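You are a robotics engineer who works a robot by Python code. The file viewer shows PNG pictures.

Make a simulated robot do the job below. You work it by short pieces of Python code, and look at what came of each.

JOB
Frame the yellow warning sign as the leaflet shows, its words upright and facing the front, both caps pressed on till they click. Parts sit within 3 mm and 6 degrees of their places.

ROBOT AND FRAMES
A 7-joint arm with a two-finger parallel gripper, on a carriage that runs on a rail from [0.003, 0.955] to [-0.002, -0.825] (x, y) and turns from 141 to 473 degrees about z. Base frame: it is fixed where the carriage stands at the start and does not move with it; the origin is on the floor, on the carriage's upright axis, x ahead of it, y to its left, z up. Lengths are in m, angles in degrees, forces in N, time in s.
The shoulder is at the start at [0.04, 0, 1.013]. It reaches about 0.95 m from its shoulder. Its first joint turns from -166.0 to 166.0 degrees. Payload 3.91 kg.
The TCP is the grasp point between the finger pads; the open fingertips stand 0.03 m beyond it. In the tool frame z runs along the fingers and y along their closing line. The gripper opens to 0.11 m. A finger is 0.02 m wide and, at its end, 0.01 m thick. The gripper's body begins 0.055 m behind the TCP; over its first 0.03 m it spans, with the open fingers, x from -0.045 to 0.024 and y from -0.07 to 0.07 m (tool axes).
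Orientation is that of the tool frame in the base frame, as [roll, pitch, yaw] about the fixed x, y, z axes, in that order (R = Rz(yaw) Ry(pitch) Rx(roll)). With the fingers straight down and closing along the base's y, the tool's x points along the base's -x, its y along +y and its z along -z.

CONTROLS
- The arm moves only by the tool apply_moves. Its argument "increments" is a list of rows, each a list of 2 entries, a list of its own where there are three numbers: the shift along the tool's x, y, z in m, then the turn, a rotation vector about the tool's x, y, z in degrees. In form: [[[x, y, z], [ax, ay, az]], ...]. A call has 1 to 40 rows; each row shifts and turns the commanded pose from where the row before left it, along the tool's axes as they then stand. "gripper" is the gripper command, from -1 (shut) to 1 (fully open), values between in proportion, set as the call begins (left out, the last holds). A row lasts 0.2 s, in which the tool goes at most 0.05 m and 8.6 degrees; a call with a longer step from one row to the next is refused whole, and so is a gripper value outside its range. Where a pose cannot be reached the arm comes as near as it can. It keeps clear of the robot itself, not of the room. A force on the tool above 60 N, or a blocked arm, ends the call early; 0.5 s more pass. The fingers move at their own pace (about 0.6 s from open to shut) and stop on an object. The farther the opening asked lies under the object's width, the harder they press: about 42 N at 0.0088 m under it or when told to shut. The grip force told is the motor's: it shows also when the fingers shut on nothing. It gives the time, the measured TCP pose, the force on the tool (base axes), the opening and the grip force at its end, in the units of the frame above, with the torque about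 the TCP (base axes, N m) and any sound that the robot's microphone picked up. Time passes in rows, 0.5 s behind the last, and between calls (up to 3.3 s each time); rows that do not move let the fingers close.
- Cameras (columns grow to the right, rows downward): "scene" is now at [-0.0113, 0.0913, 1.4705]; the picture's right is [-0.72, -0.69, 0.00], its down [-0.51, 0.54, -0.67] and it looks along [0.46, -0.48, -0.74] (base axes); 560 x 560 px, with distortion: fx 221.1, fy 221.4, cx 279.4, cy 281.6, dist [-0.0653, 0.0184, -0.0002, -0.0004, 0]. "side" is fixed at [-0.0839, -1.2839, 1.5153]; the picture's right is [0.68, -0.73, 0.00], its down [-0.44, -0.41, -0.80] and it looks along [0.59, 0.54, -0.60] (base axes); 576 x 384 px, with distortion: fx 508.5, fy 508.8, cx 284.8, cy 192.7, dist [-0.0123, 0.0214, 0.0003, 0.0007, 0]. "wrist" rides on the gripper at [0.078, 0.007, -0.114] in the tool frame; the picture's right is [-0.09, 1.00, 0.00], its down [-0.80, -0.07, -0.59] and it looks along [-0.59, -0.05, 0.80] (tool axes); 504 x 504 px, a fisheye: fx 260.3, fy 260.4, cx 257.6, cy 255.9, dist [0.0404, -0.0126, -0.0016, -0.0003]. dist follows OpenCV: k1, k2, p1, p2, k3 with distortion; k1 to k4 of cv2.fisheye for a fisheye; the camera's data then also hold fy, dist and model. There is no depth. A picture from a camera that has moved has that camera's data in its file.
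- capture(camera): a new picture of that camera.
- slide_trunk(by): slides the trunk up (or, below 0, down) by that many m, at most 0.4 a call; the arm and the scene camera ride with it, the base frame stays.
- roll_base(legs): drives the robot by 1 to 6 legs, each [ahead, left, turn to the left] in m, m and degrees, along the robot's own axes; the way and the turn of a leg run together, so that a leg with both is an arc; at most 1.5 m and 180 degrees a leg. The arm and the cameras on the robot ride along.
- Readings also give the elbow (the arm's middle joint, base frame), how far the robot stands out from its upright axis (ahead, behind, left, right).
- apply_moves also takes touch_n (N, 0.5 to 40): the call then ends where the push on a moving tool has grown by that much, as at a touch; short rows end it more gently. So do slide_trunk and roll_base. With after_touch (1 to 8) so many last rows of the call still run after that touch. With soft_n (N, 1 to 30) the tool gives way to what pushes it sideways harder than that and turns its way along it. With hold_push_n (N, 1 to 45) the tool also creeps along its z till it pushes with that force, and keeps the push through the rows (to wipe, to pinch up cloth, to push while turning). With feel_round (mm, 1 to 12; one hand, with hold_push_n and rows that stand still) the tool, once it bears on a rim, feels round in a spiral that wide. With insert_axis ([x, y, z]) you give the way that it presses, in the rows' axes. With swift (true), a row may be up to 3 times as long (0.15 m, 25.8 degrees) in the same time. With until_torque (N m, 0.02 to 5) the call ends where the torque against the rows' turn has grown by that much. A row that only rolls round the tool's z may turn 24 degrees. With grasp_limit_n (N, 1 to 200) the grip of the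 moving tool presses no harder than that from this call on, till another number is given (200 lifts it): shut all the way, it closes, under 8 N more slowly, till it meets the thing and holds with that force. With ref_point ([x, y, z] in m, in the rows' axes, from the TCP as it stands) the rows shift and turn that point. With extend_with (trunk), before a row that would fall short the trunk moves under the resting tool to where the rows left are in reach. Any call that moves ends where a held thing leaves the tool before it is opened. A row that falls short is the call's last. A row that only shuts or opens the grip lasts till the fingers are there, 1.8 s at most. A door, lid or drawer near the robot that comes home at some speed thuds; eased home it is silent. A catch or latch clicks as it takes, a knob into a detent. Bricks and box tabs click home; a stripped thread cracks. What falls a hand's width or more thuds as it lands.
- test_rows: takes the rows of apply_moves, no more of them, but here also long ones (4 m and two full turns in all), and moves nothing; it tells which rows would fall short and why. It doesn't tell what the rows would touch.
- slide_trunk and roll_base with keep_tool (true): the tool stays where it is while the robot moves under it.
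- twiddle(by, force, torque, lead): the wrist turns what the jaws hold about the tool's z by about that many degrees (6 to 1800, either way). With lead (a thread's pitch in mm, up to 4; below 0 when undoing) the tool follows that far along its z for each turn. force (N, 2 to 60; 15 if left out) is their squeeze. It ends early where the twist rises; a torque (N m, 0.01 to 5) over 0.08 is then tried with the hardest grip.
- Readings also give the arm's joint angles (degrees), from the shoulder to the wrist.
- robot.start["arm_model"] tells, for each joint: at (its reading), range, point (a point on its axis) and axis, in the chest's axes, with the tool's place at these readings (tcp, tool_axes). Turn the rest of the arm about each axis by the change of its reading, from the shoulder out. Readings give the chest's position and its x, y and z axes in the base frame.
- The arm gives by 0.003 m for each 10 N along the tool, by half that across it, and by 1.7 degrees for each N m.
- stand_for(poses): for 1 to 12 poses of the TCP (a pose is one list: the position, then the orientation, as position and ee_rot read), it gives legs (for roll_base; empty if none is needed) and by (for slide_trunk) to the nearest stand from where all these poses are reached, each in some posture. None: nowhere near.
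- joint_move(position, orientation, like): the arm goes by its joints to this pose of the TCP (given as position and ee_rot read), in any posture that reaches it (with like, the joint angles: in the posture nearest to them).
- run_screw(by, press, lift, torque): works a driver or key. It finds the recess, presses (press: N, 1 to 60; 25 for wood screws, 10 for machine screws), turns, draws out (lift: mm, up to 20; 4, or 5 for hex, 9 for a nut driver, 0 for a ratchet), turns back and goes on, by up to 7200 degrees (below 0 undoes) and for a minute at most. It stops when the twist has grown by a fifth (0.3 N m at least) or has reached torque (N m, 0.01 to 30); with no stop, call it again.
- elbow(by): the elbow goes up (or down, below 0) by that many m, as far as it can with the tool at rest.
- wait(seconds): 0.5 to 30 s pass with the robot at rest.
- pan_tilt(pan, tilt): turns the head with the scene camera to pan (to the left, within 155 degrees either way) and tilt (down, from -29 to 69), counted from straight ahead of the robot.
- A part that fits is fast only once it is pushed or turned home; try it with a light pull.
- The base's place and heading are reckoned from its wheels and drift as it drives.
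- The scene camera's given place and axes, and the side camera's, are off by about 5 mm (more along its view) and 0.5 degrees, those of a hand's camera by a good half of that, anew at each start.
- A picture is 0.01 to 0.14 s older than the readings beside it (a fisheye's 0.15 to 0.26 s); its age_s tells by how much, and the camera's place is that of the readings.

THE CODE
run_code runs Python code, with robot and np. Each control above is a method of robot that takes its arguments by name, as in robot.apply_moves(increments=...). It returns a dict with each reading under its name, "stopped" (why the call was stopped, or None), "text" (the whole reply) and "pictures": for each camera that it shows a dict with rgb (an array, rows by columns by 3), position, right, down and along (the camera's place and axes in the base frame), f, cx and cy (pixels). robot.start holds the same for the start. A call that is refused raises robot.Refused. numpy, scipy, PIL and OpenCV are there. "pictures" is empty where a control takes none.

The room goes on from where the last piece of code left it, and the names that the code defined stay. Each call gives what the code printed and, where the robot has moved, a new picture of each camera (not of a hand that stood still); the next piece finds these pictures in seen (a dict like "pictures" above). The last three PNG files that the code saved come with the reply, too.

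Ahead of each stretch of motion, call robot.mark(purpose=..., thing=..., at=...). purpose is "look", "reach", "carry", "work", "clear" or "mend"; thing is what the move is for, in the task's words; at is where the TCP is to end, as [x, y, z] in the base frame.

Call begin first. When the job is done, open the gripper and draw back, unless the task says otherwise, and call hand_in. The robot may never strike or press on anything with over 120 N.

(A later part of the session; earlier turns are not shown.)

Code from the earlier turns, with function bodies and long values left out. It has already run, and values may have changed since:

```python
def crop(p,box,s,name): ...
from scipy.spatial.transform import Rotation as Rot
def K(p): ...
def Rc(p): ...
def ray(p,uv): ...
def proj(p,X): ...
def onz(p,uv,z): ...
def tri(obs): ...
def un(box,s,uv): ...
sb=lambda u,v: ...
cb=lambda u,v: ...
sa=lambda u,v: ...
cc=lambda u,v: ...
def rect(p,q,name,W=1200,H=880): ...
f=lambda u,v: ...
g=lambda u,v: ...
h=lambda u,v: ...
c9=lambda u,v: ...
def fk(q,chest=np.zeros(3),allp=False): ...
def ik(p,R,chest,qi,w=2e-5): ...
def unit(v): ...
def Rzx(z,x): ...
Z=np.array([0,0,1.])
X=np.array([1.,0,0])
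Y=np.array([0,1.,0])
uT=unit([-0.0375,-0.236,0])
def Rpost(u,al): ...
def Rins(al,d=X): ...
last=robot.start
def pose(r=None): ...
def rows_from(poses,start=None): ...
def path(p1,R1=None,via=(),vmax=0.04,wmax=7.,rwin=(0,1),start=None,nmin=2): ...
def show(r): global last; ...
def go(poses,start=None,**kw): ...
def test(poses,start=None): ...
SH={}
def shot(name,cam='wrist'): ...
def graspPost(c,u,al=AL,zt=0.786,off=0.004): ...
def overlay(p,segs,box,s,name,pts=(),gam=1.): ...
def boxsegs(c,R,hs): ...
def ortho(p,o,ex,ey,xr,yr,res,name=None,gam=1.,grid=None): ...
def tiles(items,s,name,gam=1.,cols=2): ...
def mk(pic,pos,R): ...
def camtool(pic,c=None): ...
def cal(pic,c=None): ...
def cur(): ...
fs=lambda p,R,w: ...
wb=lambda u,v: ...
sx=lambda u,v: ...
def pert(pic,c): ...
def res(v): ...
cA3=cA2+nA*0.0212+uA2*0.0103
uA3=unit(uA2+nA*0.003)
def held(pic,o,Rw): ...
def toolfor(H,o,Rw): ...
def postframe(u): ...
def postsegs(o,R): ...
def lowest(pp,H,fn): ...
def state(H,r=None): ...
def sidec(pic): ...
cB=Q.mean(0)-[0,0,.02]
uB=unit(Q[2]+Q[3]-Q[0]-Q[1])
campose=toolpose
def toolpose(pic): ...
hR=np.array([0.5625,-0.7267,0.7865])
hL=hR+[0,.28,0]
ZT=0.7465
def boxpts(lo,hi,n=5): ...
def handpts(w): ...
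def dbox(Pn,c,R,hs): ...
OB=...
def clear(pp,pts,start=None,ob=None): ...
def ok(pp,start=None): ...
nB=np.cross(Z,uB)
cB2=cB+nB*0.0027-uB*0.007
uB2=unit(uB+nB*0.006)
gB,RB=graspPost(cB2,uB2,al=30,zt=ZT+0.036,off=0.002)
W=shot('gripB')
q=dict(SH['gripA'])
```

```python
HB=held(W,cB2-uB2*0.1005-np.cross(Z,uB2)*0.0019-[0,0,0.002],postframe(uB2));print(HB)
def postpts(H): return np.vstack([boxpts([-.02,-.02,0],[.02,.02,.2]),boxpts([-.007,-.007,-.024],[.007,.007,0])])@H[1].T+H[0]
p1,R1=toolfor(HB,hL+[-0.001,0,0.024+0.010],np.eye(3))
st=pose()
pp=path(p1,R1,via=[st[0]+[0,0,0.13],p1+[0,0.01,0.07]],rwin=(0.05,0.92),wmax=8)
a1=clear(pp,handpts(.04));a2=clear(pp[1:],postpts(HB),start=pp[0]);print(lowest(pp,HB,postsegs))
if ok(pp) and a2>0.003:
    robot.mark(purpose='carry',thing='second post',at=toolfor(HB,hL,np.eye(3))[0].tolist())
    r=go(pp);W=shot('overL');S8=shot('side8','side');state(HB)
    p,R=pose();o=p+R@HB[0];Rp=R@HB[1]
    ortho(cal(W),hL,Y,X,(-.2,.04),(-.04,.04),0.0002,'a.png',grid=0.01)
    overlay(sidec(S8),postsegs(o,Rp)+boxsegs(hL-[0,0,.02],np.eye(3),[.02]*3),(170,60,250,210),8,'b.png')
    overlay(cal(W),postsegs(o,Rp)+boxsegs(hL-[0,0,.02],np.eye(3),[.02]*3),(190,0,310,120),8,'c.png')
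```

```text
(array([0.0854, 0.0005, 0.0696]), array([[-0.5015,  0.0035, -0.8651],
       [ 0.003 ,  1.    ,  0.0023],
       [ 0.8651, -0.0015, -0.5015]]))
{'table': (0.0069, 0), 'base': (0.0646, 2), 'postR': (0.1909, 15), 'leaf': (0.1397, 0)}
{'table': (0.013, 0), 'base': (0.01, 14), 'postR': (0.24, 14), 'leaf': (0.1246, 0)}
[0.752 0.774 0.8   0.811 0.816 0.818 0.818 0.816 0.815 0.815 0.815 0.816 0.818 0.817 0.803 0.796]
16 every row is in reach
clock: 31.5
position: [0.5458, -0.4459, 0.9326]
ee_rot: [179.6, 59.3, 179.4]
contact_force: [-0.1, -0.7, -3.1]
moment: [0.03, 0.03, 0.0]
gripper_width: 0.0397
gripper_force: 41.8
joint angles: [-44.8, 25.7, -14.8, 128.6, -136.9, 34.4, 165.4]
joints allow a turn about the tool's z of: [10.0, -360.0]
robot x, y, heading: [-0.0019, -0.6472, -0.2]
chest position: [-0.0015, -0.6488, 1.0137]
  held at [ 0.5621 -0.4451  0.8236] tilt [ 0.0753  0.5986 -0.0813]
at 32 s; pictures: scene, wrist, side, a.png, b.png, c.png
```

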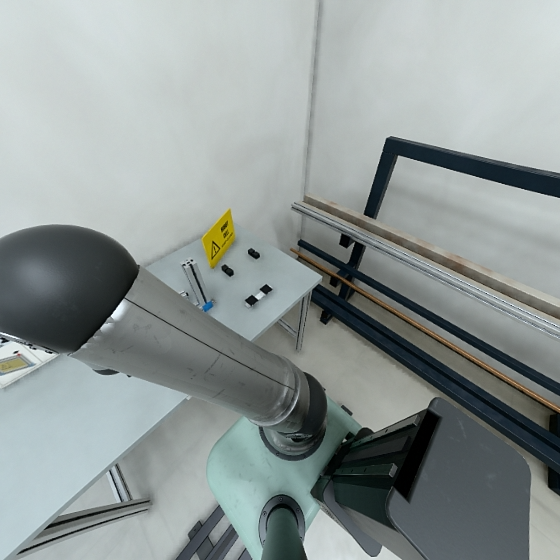

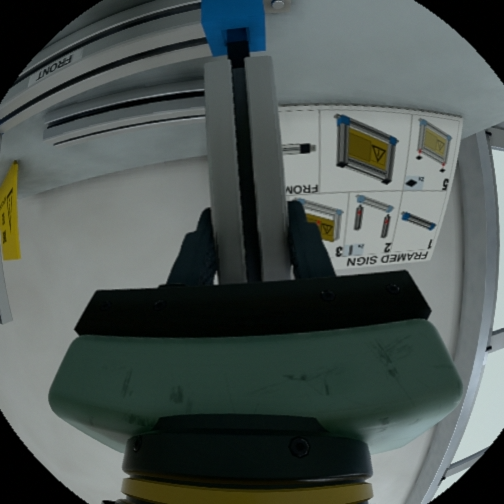

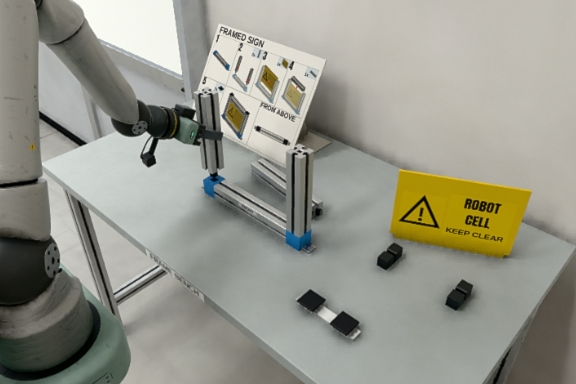

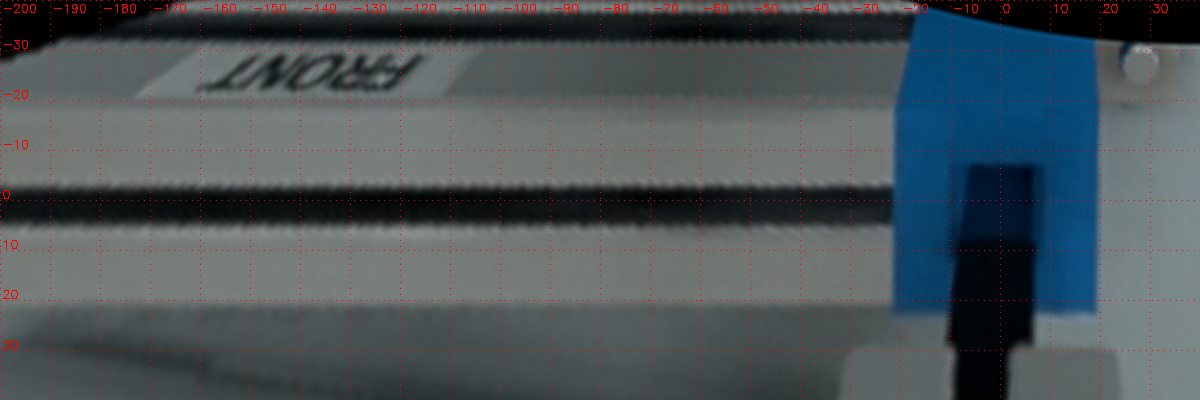

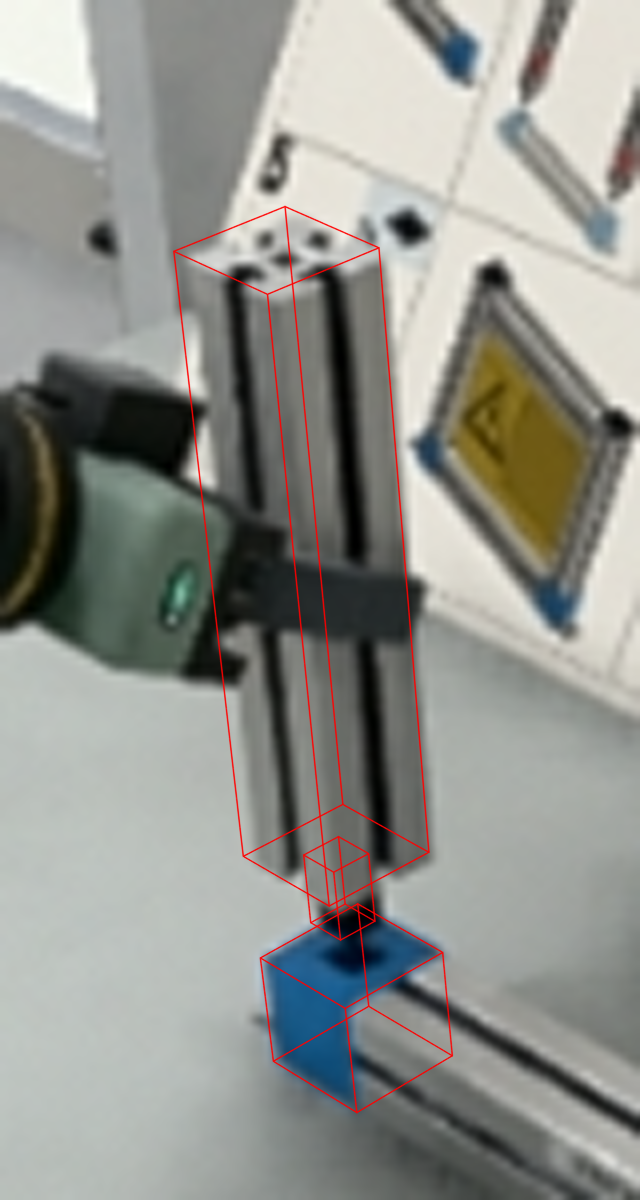

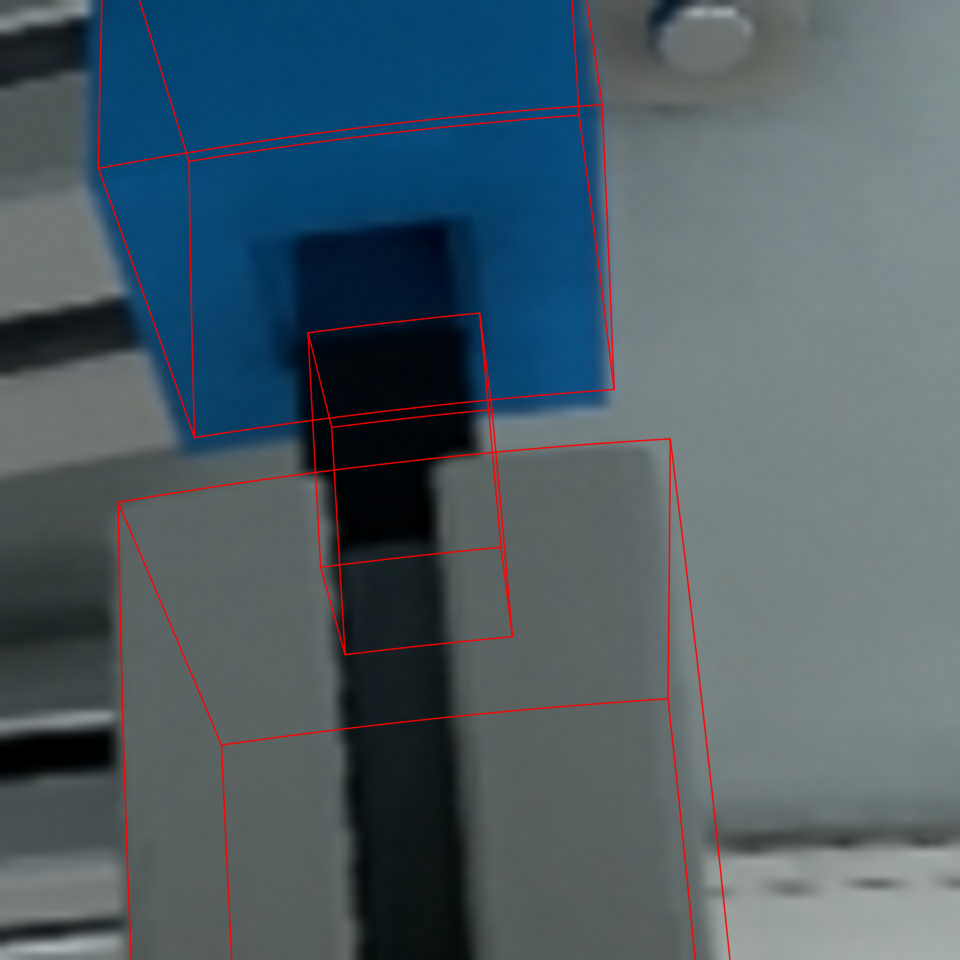

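```python
st=pose();o=st[0]+st[1]@HB[0]
tgt=o+[-0.0002,-0.0016,0]
pp=[toolfor(HB,tgt-[0,0,z],np.eye(3)) for z in np.arange(0.004,0.0441,0.004)]
if ok(pp):
    r=go(pp,touch_n=10);state(HB)
    W=shot('inL');crop(W,(190,0,310,120),8,'c.png')
```

```text
11 every row is in reach
clock: 34.2
position: [0.5446, -0.4469, 0.8977]
ee_rot: [179.8, 60.3, 179.7]
contact_force: [0.6, 1.4, 0.8]
moment: [0.05, 0.05, 0.0]
gripper_width: 0.0397
gripper_force: 42.1
joint angles: [-26.8, 30.3, 6.0, 129.2, -137.4, 45.6, 161.5]
joints allow a turn about the tool's z of: [90.0, -360.0]
robot x, y, heading: [-0.0019, -0.6472, -0.2]
chest position: [-0.0017, -0.6488, 1.0132]
stopped in row 11: the force on the tool changed by as much as was asked; the commanded pose now lies on the row's line, as far along as the tool got
  held at [ 0.5628 -0.4462  0.789 ] tilt [-0.0331 -0.4006  0.046 ]
at 34 s; pictures: scene, wrist, side, c.png
```

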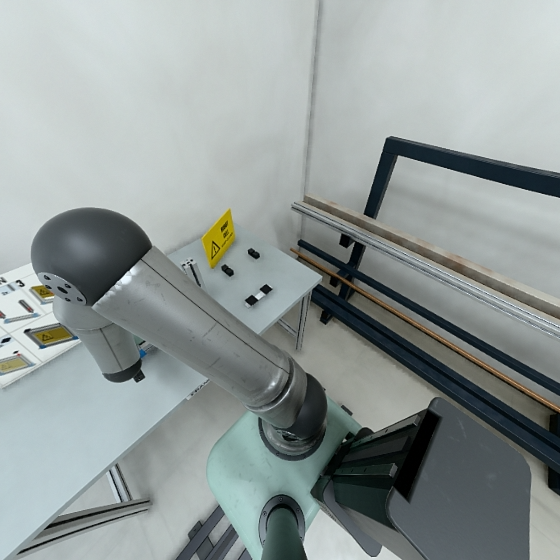

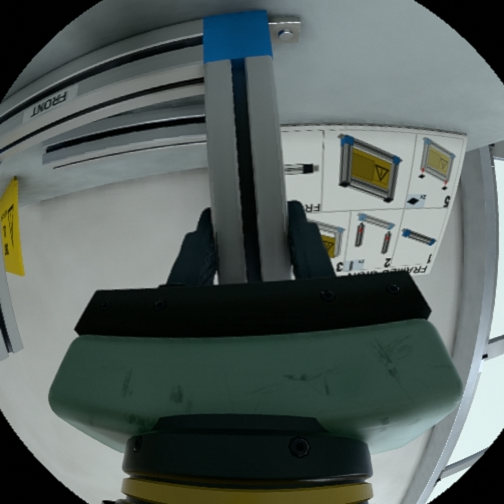

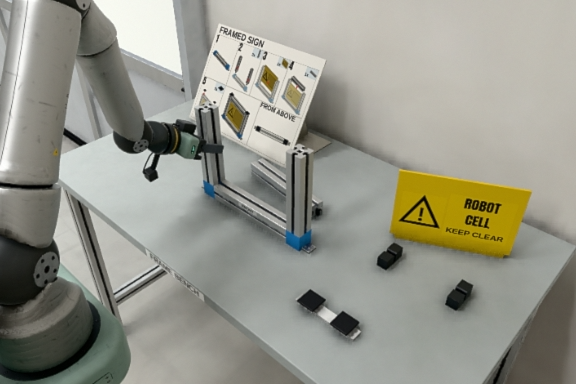

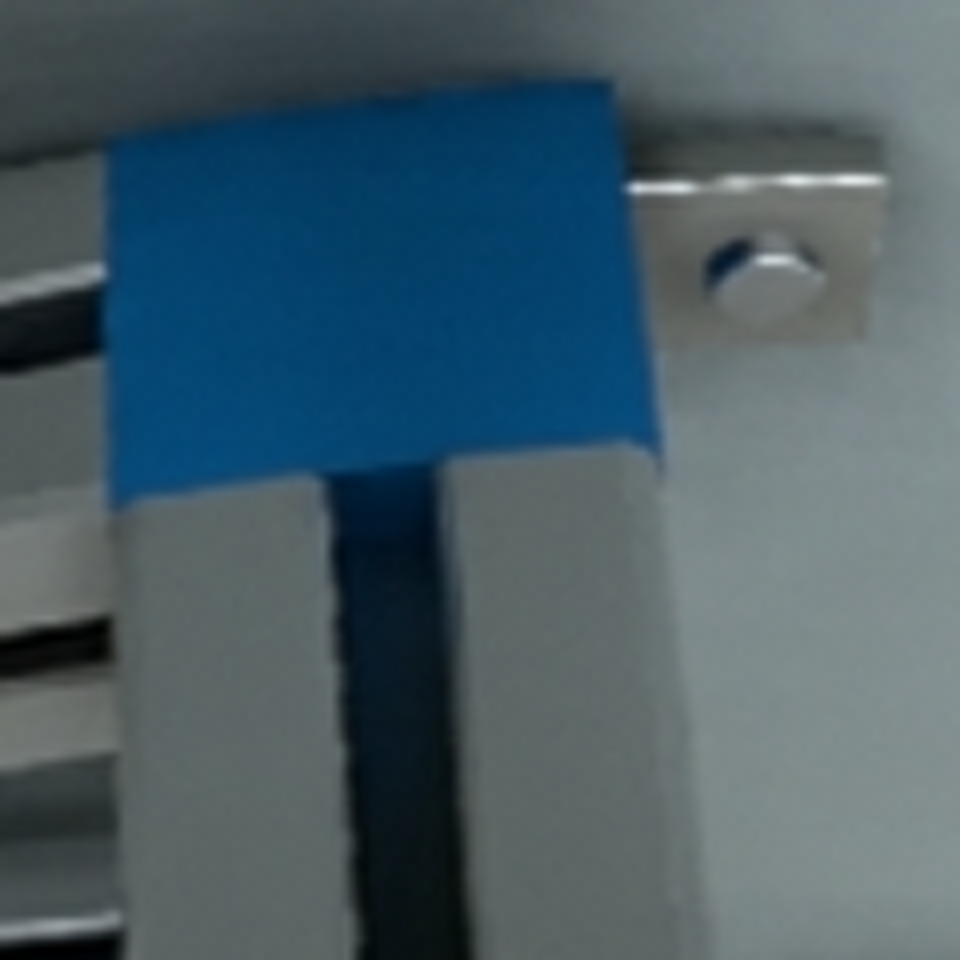

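```python
S9=shot('side9','side')
I3=np.eye(3)
overlay(sidec(S9),boxsegs(hL+[0,0,.1],I3,[.02,.02,.1])+boxsegs(hR+[0,0,.1],I3,[.02,.02,.1]),(180,90,330,260),7,'a.png')
crop(SH['overR'],(75,95,185,250),7,'b.png')
crop(S9,(380,160,540,265),7,'c.png')
```

```text
at 34 s; pictures: a.png, b.png, c.png
```

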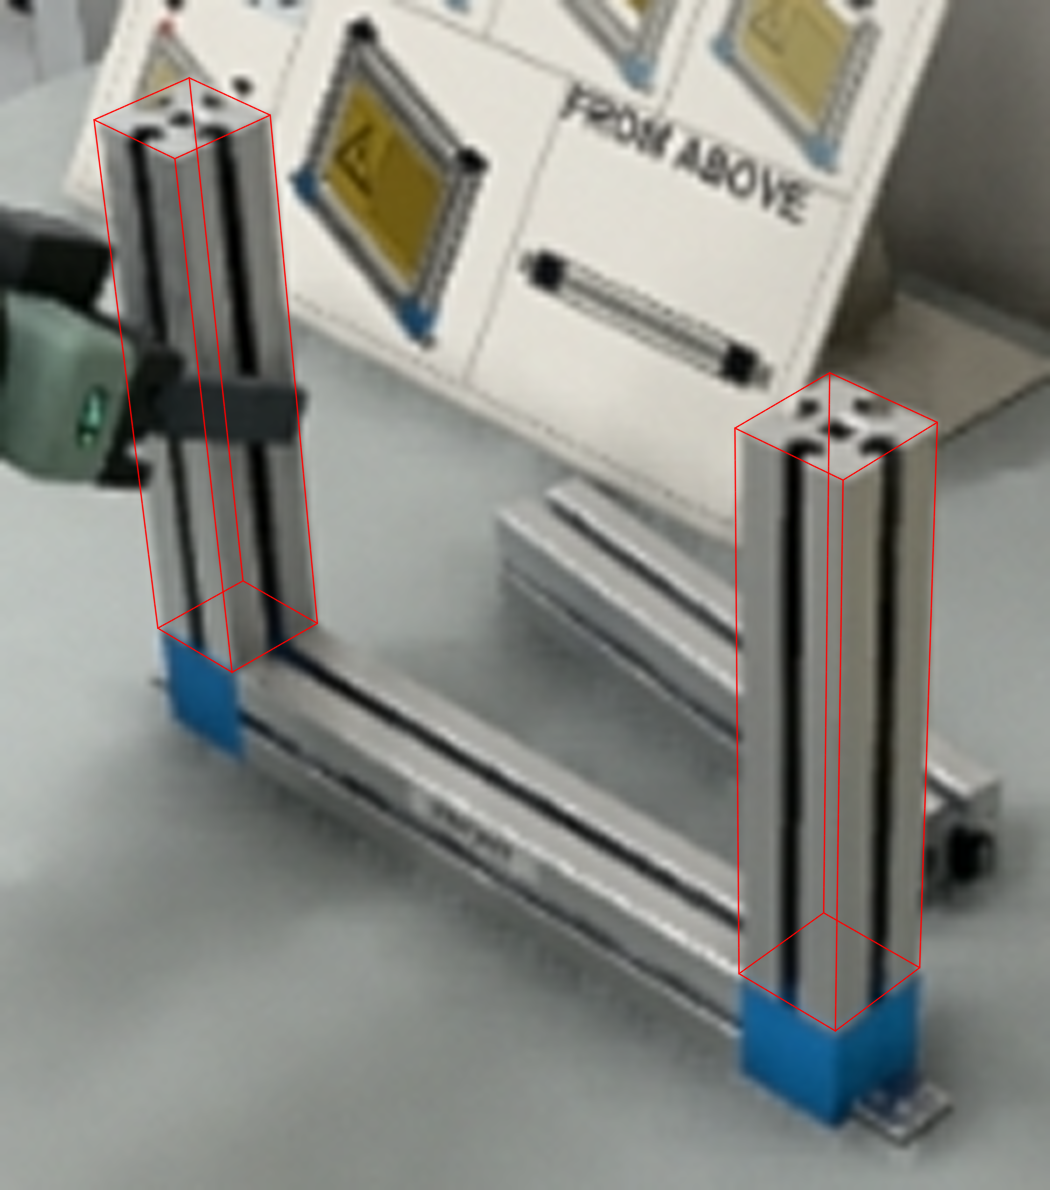

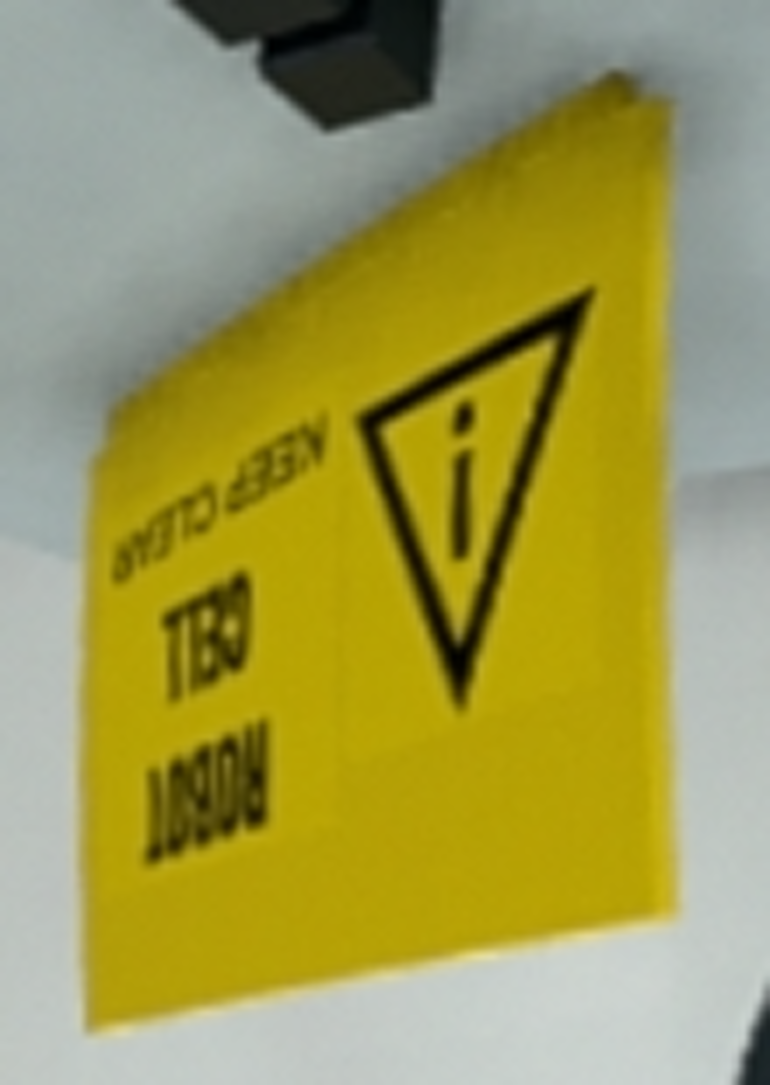

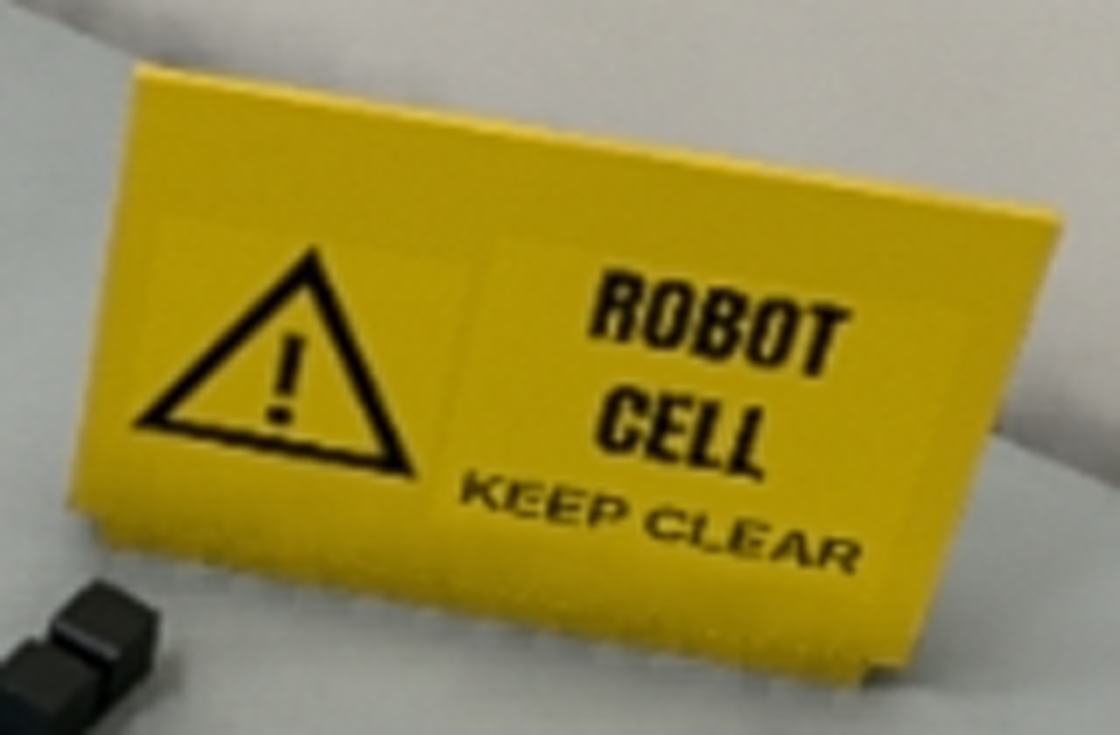

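```python
wq=lambda u,v:un((75,95),7,(u,v));sq=lambda u,v:un((380,160),7,(u,v))
Wc=cal(SH['overR']);Sc=sidec(S9);T={}
for n,a,b in [('TL',wq(655,916),sq(134,76)),('TR',wq(86,1034),sq(1062,226)),('BL',wq(612,70),sq(97,545)),('BR',wq(108,412),sq(860,687)),('NL',wq(655,96),sq(68,510)),('NR',wq(90,457),sq(905,667)),
  ('t1',wq(462,716),sq(315,244)),('t2',wq(596,286),sq(130,428)),('t3',wq(354,414),sq(418,480))]:
    T[n],e=tri([(Wc,a),(Sc,b)]);print(n,T[n],e)
print(np.linalg.norm(T['TL']-T['TR']),np.linalg.norm(T['NL']-T['NR']),np.linalg.norm(T['BL']-T['BR']))
Q=np.array(list(T.values()));m=Q.mean(0);vv=np.linalg.svd(Q-m)[2];print(vv[2],(Q-m)@vv[2])
uS=unit(np.r_[np.linalg.svd((Q-m)[:,:2])[2][0],0]);uS*=-np.sign(uS[1]);nS=np.cross(Z,uS)
cS=(T['TL']+T['TR']+T['NL']+T['NR'])/4+nS*0.003;cS[2]=(T['TL'][2]+T['TR'][2])/2;print(cS,uS,nS)
def Rsign(u,be): b=np.radians(be);return Rzx(-np.cos(b)*Z+np.sin(b)*u,u)
ch=np.array(last['chest position'])
for be in (20,25,30,35,40):
    R=Rsign(uS,be);gp=cS-[0,0,.012]-uS*0.008
    for p in (gp,gp-R[:,2]*0.08,gp+[0,0,.05]):
        q,e=ik(p,R,ch,np.array([20,65,0,40,-38,49,-116.]));print(be,np.round(q),round(e,4),round(np.linalg.norm(p-R[:,2]*.205-ch-[.04,0,0]),3))
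```

```text
TL [ 0.7126 -0.867   0.9284] [array([-0.6, -0.7]), array([-0.1, -0.6])]
TR [ 0.8214 -1.0956  0.9292] [array([-0.8, -1. ]), array([-0. , -1.3])]
BL [ 0.7158 -0.8782  0.7505] [array([-0.4, -0.9]), array([ 0.2, -0.6])]
BR [ 0.8171 -1.0865  0.7503] [array([-0.4, -0.7]), array([ 0.2, -0.8])]
NL [ 0.7135 -0.8673  0.7606] [array([-0.4, -0.9]), array([ 0.1, -0.7])]
NR [ 0.8215 -1.0958  0.7612] [array([-0.3, -0.6]), array([ 0.1, -0.7])]
t1 [ 0.7387 -0.9204  0.8795] [array([-0.5, -0.7]), array([-0. , -0.6])]
t2 [ 0.7191 -0.8811  0.799 ] [array([-0.5, -0.9]), array([ 0.1, -0.7])]
t3 [ 0.7568 -0.9602  0.7988] [array([-0.4, -0.7]), array([ 0.1, -0.6])]
0.2531806519374693 0.25275951632493043 0.23170508324809894
[ 0.9025  0.4307 -0.0029] [-0.0001 -0.0004 -0.0015  0.0002  0.0011  0.0001  0.0006  0.      0.    ]
[ 0.7699 -0.9801  0.9288] [ 0.4307 -0.9025  0.    ] [ 0.9025  0.4307 -0.    ]
20 [  21.   77.    4.   12.  -18.   76. -134.] 0.0062 0.751
20 [  19.   71.    4.   12.  -18.   83. -134.] 0.0015 0.746
20 [  21.   73.    4.   12.  -18.   79. -135.] 0.0128 0.759
25 [  20.   71.    3.   25.  -22.   67. -130.] 0.0 0.739
25 [  19.   60.    3.   35.  -22.   68. -128.] 0.0 0.728
25 [  20.   73.    3.   12.  -21.   77. -133.] 0.0022 0.746
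30 [  19.   66.    2.   36.  -27.   59. -124.] 0.0 0.727
30 [  17.   55.    2.   46.  -28.   60. -122.] 0.0 0.711
30 [  19.   65.    3.   30.  -26.   65. -127.] 0.0 0.734
35 [  18.   63.    1.   44.  -33.   53. -118.] 0.0 0.715
35 [  15.   53.    1.   54.  -33.   54. -115.] 0.0 0.695
35 [  18.   61.    2.   39.  -31.   58. -122.] 0.0 0.722
40 [  17.   61.   -0.   49.  -39.   48. -111.] 0.0 0.705
40 [  14.   51.   -0.   60.  -40.   49. -108.] 0.0 0.679
40 [  17.   59.    0.   46.  -37.   52. -115.] 0.0 0.711
at 34 s; pictures: none, as the robot has not moved
```

```python
OB['postL']=(hL+[0,0,.1],I3,np.array([.02,.02,.1]))
OB['sign']=(cS-[0,0,.089],np.c_[uS,nS,Z],np.array([.127,.003,.089]))
BE=33
RS=Rsign(uS,BE);gS=cS-[0,0,.011]-uS*0.005;pre=gS-RS[:,2]*0.08
def simq(pp):
    q=np.array(last['joint angles']);ch=np.array(last['chest position'])
    for p,R in pp:
        q,e=ik(p,R,ch,q);print(np.round(p,3),np.round(q),round(e,4))
st=pose()
pp=path(pre,RS,via=[st[0]+[-.06,0,.12],st[0]+[-.05,0,.26],pre+[-.08,.17,.12]],rwin=(0.04,0.95),wmax=8,vmax=0.045)
simq(pp);clear(pp,handpts(.08));ok(pp)
```

```text
[ 0.541 -0.447  0.906] [ -30.   29.    2.  130. -137.   44.  163.] 0.0
[ 0.53  -0.447  0.93 ] [ -32.   24.    1.  131. -134.   41.  160.] 0.0
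[ 0.519 -0.451  0.972] [ -33.   16.   -0.  132. -128.   33.  146.] 0.0
[ 0.515 -0.459  1.001] [ -31.   11.   -1.  131. -118.   25.  127.] 0.0
[ 0.516 -0.468  1.021] [ -29.    7.   -1.  129. -103.   19.  102.] 0.0
[ 0.519 -0.479  1.037] [-25.   5.   0. 126. -77.  16.  68.] 0.0
[ 0.524 -0.491  1.05 ] [-21.   4.   2. 123. -50.  17.  32.] 0.0
[ 0.53  -0.505  1.061] [-19.   4.   2. 120. -32.  21.   5.] 0.0
[ 0.537 -0.521  1.07 ] [-17.   5.   1. 116. -22.  26. -14.] 0.0
[ 0.545 -0.538  1.077] [-15.   6.   1. 112. -17.  31. -28.] 0.0
[ 0.555 -0.557  1.082] [-13.   8.   0. 108. -15.  37. -39.] 0.0
[ 0.565 -0.578  1.086] [-11.  10.   0. 105. -14.  42. -48.] 0.0
[ 0.577 -0.601  1.088] [ -9.  12.   0. 101. -15.  46. -57.] 0.0
[ 0.59  -0.626  1.089] [ -7.  15.  -0.  97. -17.  50. -65.] 0.0
[ 0.605 -0.654  1.087] [ -5.  18.  -0.  93. -19.  53. -73.] 0.0
[ 0.622 -0.685  1.084] [ -3.  21.  -0.  88. -21.  55. -81.] 0.0
[ 0.641 -0.721  1.077] [  0.  25.  -0.  84. -24.  57. -89.] 0.0
[ 0.661 -0.76   1.067] [  3.  29.  -0.  79. -27.  57. -96.] 0.0
[ 0.68  -0.798  1.055] [   6.   34.   -0.   75.  -29.   57. -102.] 0.0
[ 0.7   -0.836  1.04 ] [   8.   38.   -0.   70.  -31.   57. -108.] 0.0
[ 0.718 -0.873  1.023] [  11.   43.   -0.   64.  -31.   56. -112.] 0.0
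[ 0.736 -0.909  1.003] [  14.   49.    0.   56.  -31.   56. -116.] 0.0
[ 0.746 -0.929  0.99 ] [  15.   53.    0.   51.  -30.   57. -118.] 0.0
[ 0.749 -0.936  0.985] [  16.   54.    0.   50.  -29.   57. -119.] 0.0
{'table': (0.1078, 0), 'base': (0.0902, 0), 'postR': (0.0514, 16), 'leaf': (0.2317, 0), 'postL': (0.0097, 4), 'sign': (0.0449, 23)}
24 every row is in reach
at 34 s; pictures: scene, wrist, side
```

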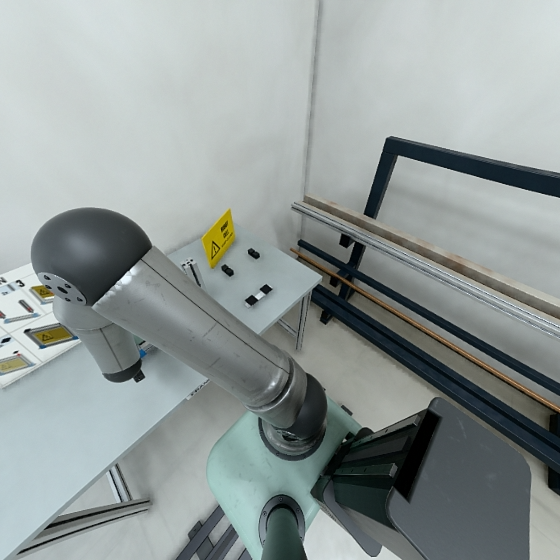

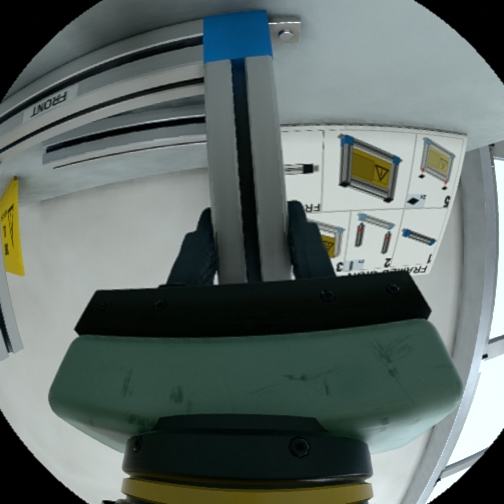

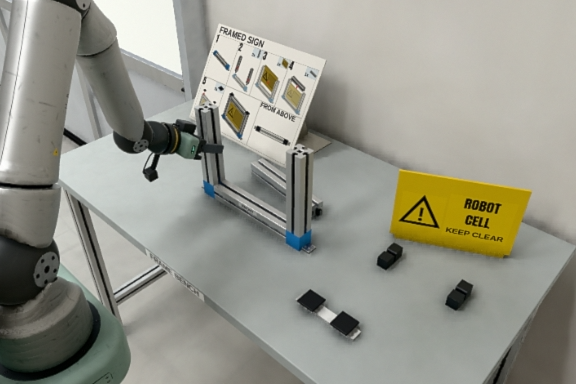

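```python
def plan():
    st=pose()
    return path(pre,RS,via=[st[0]+[-.10,0,.10],st[0]+[-.08,0.02,.27],pre+[-.08,.17,.12]],rwin=(0.04,0.95),wmax=7.5,vmax=0.045)
pp=plan()
if clear(pp,handpts(.088))>0.017 and ok(pp):
    robot.mark(purpose='clear',thing='second post',at=pp[4][0].tolist())
    r=show(robot.apply_moves(increments=[[[0,0,0],[0,0,0]]],gripper=0.6))
    robot.mark(purpose='reach',thing='yellow warning sign',at=gS.tolist())
    r=go(plan());W=shot('preS');S10=shot('side10','side');print(pre,campose(W)[0])
    ortho(cal(W),cS,-nS,-uS,(-.05,.05),(-.15,.07),0.0002,'a.png',grid=0.01)
    overlay(sidec(S10),boxsegs(*OB['sign'])+fs(*pose(),.088),(370,90,540,265),6,'b.png')
```

```text
{'table': (0.1072, 0), 'base': (0.0896, 0), 'postR': (0.0488, 18), 'leaf': (0.232, 0), 'postL': (0.0235, 2), 'sign': (0.0483, 25)}
26 every row is in reach
clock: 35.0
position: [0.5436, -0.4476, 0.8976]
ee_rot: [179.7, 60.3, 179.5]
contact_force: [-1.5, 0.0, 0.0]
mean force: [0.05, 0.48, -0.06]
moment: [0.03, 0.01, 0.0]
gripper_width: 0.0879
gripper_force: 0.0
joint angles: [-26.6, 30.3, 6.1, 129.4, -137.7, 45.7, 161.8]
joints allow a turn about the tool's z of: [90.0, -360.0]
robot x, y, heading: [-0.0019, -0.6472, -0.2]
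chest position: [-0.0016, -0.6488, 1.0133]
clock: 40.7
position: [0.7506, -0.935, 0.9831]
ee_rot: [179.9, -32.9, -64.3]
contact_force: [0.0, -0.2, -0.5]
moment: [0.04, -0.01, 0.0]
gripper_width: 0.0879
gripper_force: 0.0
joint angles: [13.5, 54.3, -4.2, 49.4, -25.1, 56.3, -121.0]
joints allow a turn about the tool's z of: [320.0, -60.0]
robot x, y, heading: [-0.0019, -0.6472, -0.2]
chest position: [-0.0011, -0.6493, 1.0138]
[ 0.749  -0.9363  0.9849] [ 0.7513 -0.9356  0.9843]
at 41 s; pictures: scene, wrist, side, a.png, b.png
```

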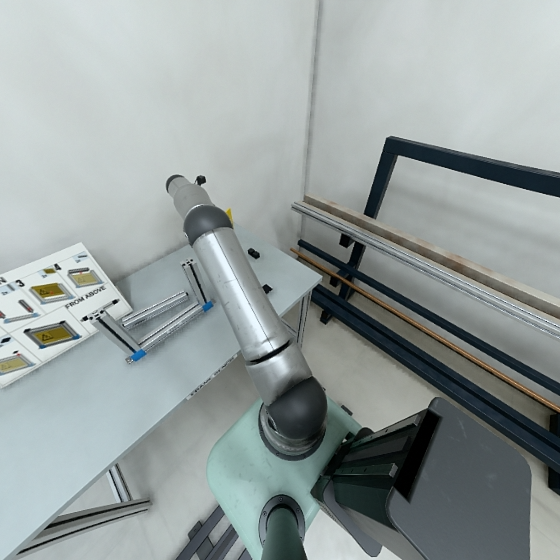

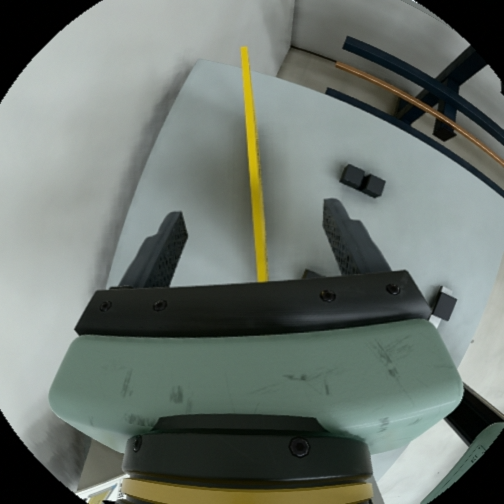

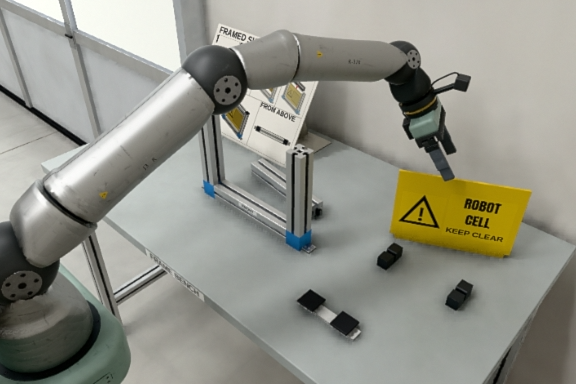

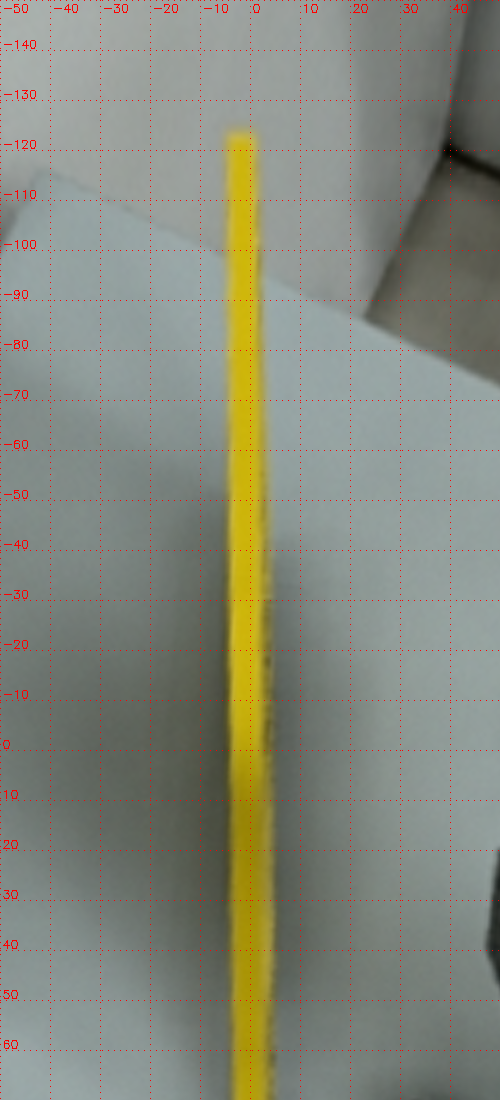

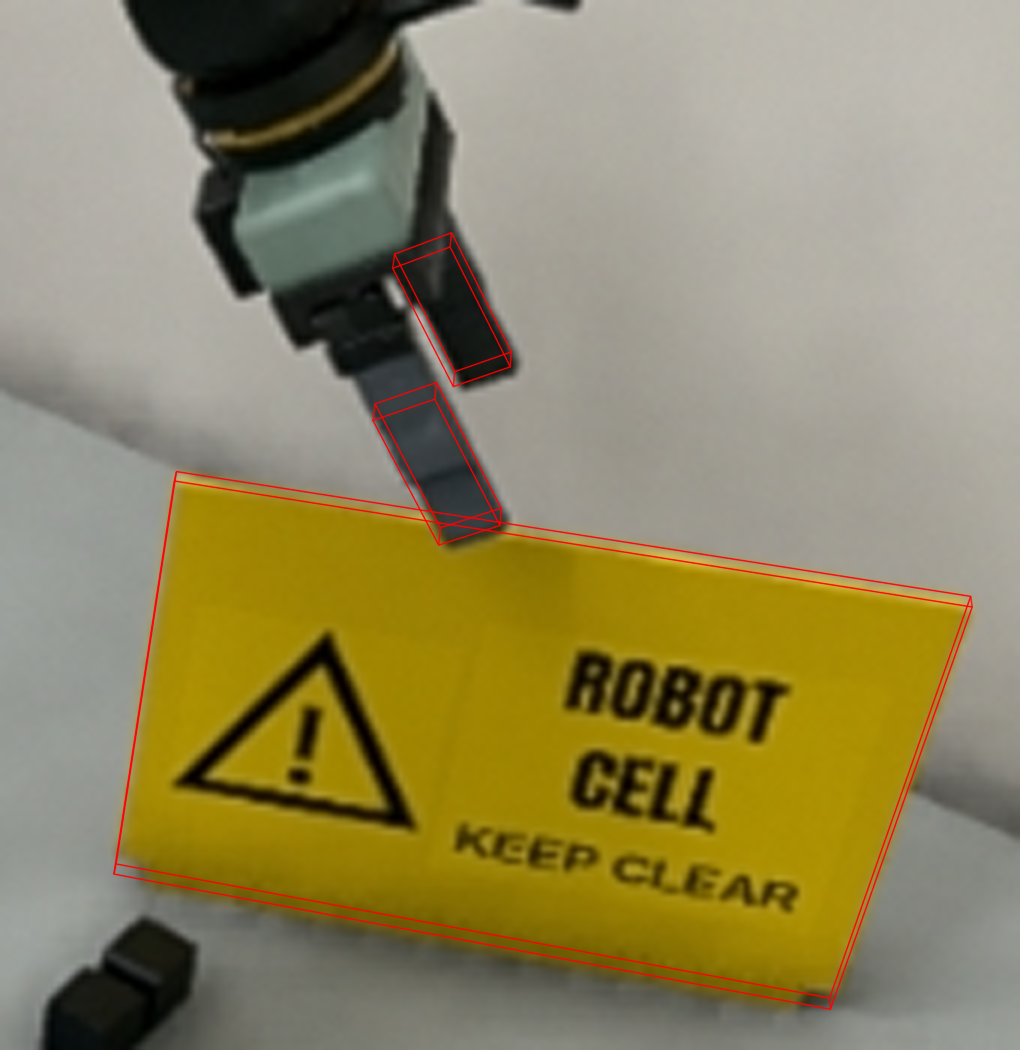

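```python
cS2=cS+nS*0.0012-uS*0.0022-[0,0,.0015];uS2=unit(uS+nS*0.004);nS2=np.cross(Z,uS2)
RS=Rsign(uS2,BE);gS=cS2-[0,0,.011]-uS2*0.005
r=go(path(gS,RS,vmax=0.025),gripper=0.0)
W=shot('atS');S11=shot('side11','side');print(gS,campose(W)[0])
p,R=pose()
ortho(cal(W),np.r_[p[:2],cS2[2]],R[:,1],-uS2,(-.05,.05),(-.15,.03),0.0002,'a.png',grid=0.01)
overlay(sidec(S11),boxsegs(*OB['sign'])+fs(*pose(),.055),(370,90,540,265),6,'b.png')
```

```text
clock: 42.2
position: [0.7681, -0.9728, 0.9187]
ee_rot: [-180.0, -33.2, -64.2]
contact_force: [-0.6, -1.6, -0.5]
moment: [0.02, -0.03, -0.01]
gripper_width: 0.0551
gripper_force: 0.1
joint angles: [16.4, 64.0, -3.8, 40.8, -25.0, 54.1, -122.4]
joints allow a turn about the tool's z of: [320.0, -50.0]
robot x, y, heading: [-0.0019, -0.6472, -0.2]
chest position: [-0.001, -0.6493, 1.0138]
[ 0.7679 -0.9731  0.9163] [ 0.7688 -0.9726  0.9191]
at 42 s; pictures: scene, wrist, side, a.png, b.png
```

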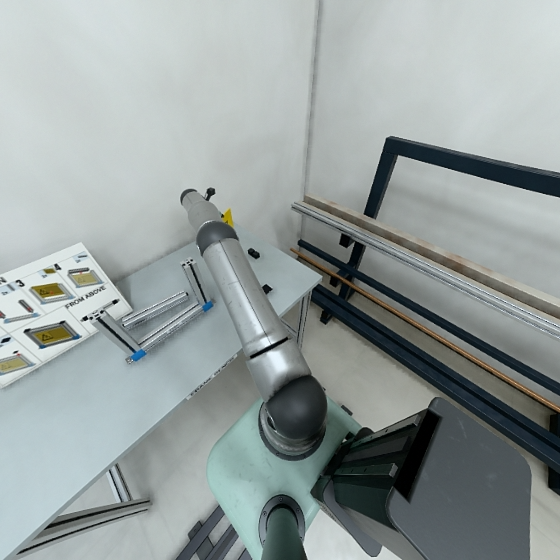

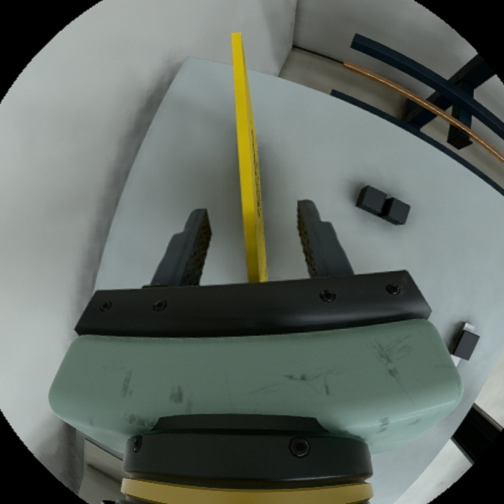

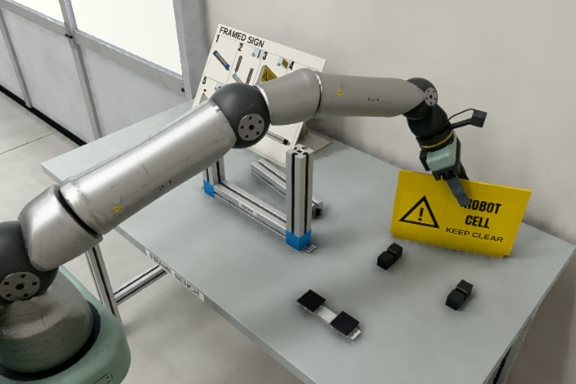

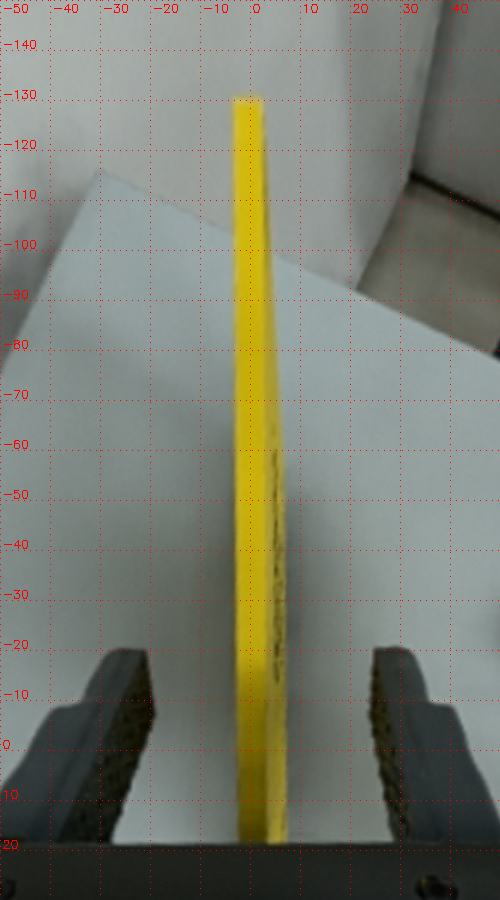

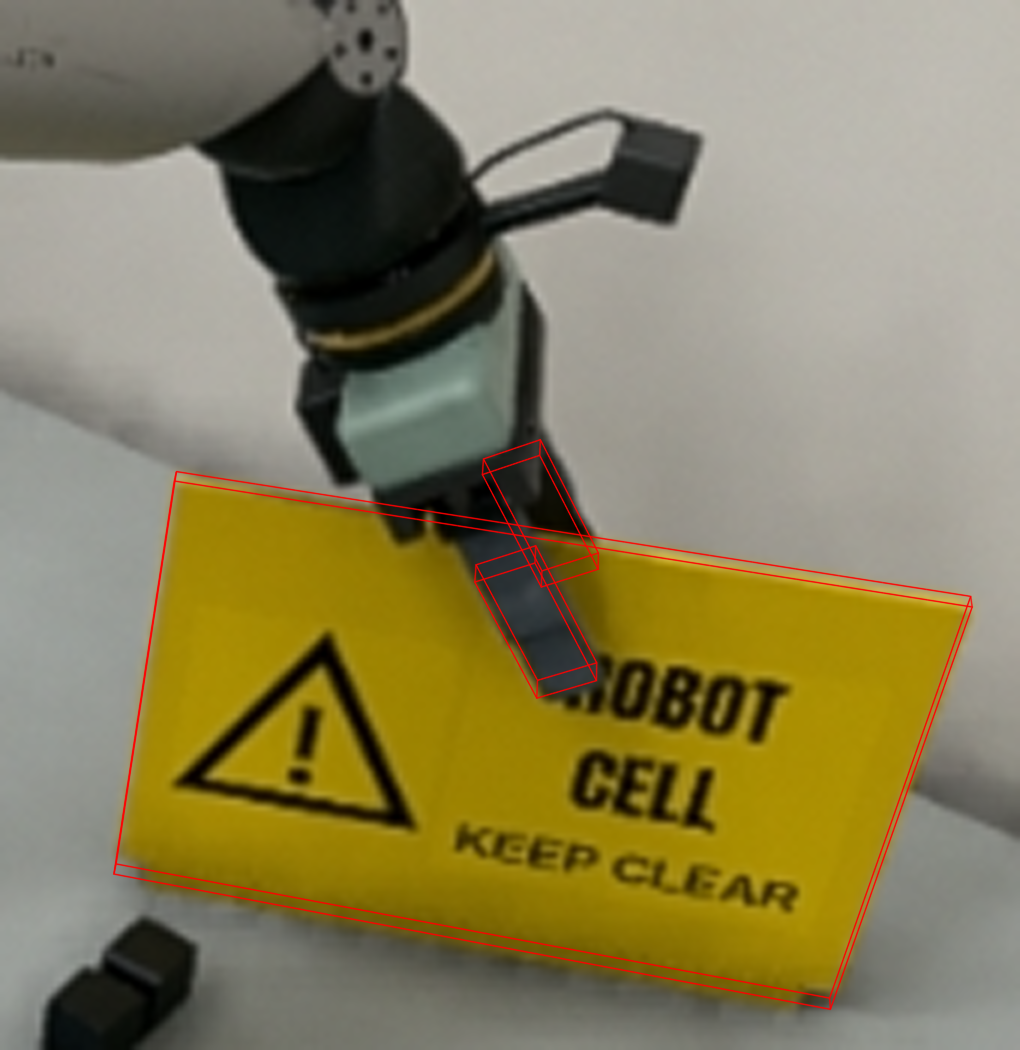

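```python
r=show(robot.apply_moves(increments=[[[0,0,0],[0,0,0]]],gripper=-1))
W=shot('gripS');S12=shot('side12','side')
p,R=pose()
u=unit(np.cross(Z,R[:,1]));u*=np.sign(u@uS2);n=-R[:,1];up=np.cross(u,n)
HS=(R.T@(u*0.004+up*(cS2[2]-p[2])),R.T@np.c_[u,n,up]);print(HS)
Rf=np.c_[-Y,X,Z]
mid=(hL+hR)/2
signloc=np.vstack([boxpts([-.127,-.003,-.17],[.127,.003,0]),boxpts([-.116,-.003,-.18],[.116,.003,-.17])])
spts=signloc@HS[1].T+HS[0]
OB.pop('sign')
cT=np.array([0.676,-0.582,ZT+.02]);OB['topbar']=(cT,Rzx(Z,uT),np.array([.13,.02,.02]))
p1,R1=toolfor(HS,mid+[0,0,.2+.18+.008],Rf)
pp=path(p1,R1,via=[p+[-0.005,0.005,0.13],np.array([0.70,-0.70,1.23]),p1+[0.02,0,0.06]],rwin=(0.05,0.85),vmax=0.04,wmax=5)
a1=clear(pp,handpts(.006));a2=clear(pp[1:],spts,start=pp[0])
if last['gripper_width']>0.002 and a2>0.005 and ok(pp):
    robot.mark(purpose='carry',thing='yellow warning sign',at=toolfor(HS,mid+[0,0,.17],Rf)[0].tolist())
    r=go(pp);W=shot('overS');S13=shot('side13','side');C13=shot('scene13','scene');state((HS[0],HS[1]@Rf.T));print(p1,campose(W)[0])
    tiles([(SH['gripS'],(200,20,300,280)),(W,(200,20,300,280))],4,'a.png')
```

```text
clock: 43.0
position: [0.768, -0.9728, 0.9187]
ee_rot: [-180.0, -33.2, -64.2]
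contact_force: [0.3, -0.3, -0.1]
mean force: [-0.16, 0.32, -0.33]
moment: [0.01, 0.0, -0.05]
gripper_width: 0.0055
gripper_force: 41.7
joint angles: [16.4, 63.9, -3.8, 40.9, -25.0, 54.0, -122.4]
joints allow a turn about the tool's z of: [320.0, -50.0]
robot x, y, heading: [-0.0019, -0.6472, -0.2]
chest position: [-0.0011, -0.6493, 1.0138]
(array([ 0.008, -0.   , -0.005]), array([[ 0.8368,  0.    ,  0.5476],
       [-0.    , -1.    ,  0.    ],
       [ 0.5476,  0.    , -0.8368]]))
{'table': (0.1442, 0), 'base': (0.2668, 0), 'postR': (0.1517, 6), 'leaf': (0.2841, 9), 'postL': (0.1938, 16), 'topbar': (0.2583, 0)}
{'table': (0.0163, 0), 'base': (0.153, 3), 'postR': (0.0089, 15), 'leaf': (0.2343, 9), 'postL': (0.0089, 15), 'topbar': (0.1239, 3)}
17 every row is in reach
clock: 46.8
position: [0.5629, -0.5827, 1.1646]
ee_rot: [-179.9, -33.1, -90.0]
contact_force: [-0.2, 0.2, -1.8]
moment: [0.02, 0.0, -0.02]
gripper_width: 0.0055
gripper_force: 41.7
joint angles: [-23.8, 24.6, -6.9, 72.6, -28.7, 92.9, -72.1]
joints allow a turn about the tool's z of: [300.0, -100.0]
robot x, y, heading: [-0.0019, -0.6472, -0.2]
chest position: [-0.0011, -0.6493, 1.0138]
  held at [ 0.5629 -0.5867  1.1732] tilt [ 0.1    -0.0837  0.0547]
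[ 0.5625 -0.5827  1.1659] [ 0.5642 -0.5834  1.1637]
at 47 s; pictures: scene, wrist, side, a.png
```

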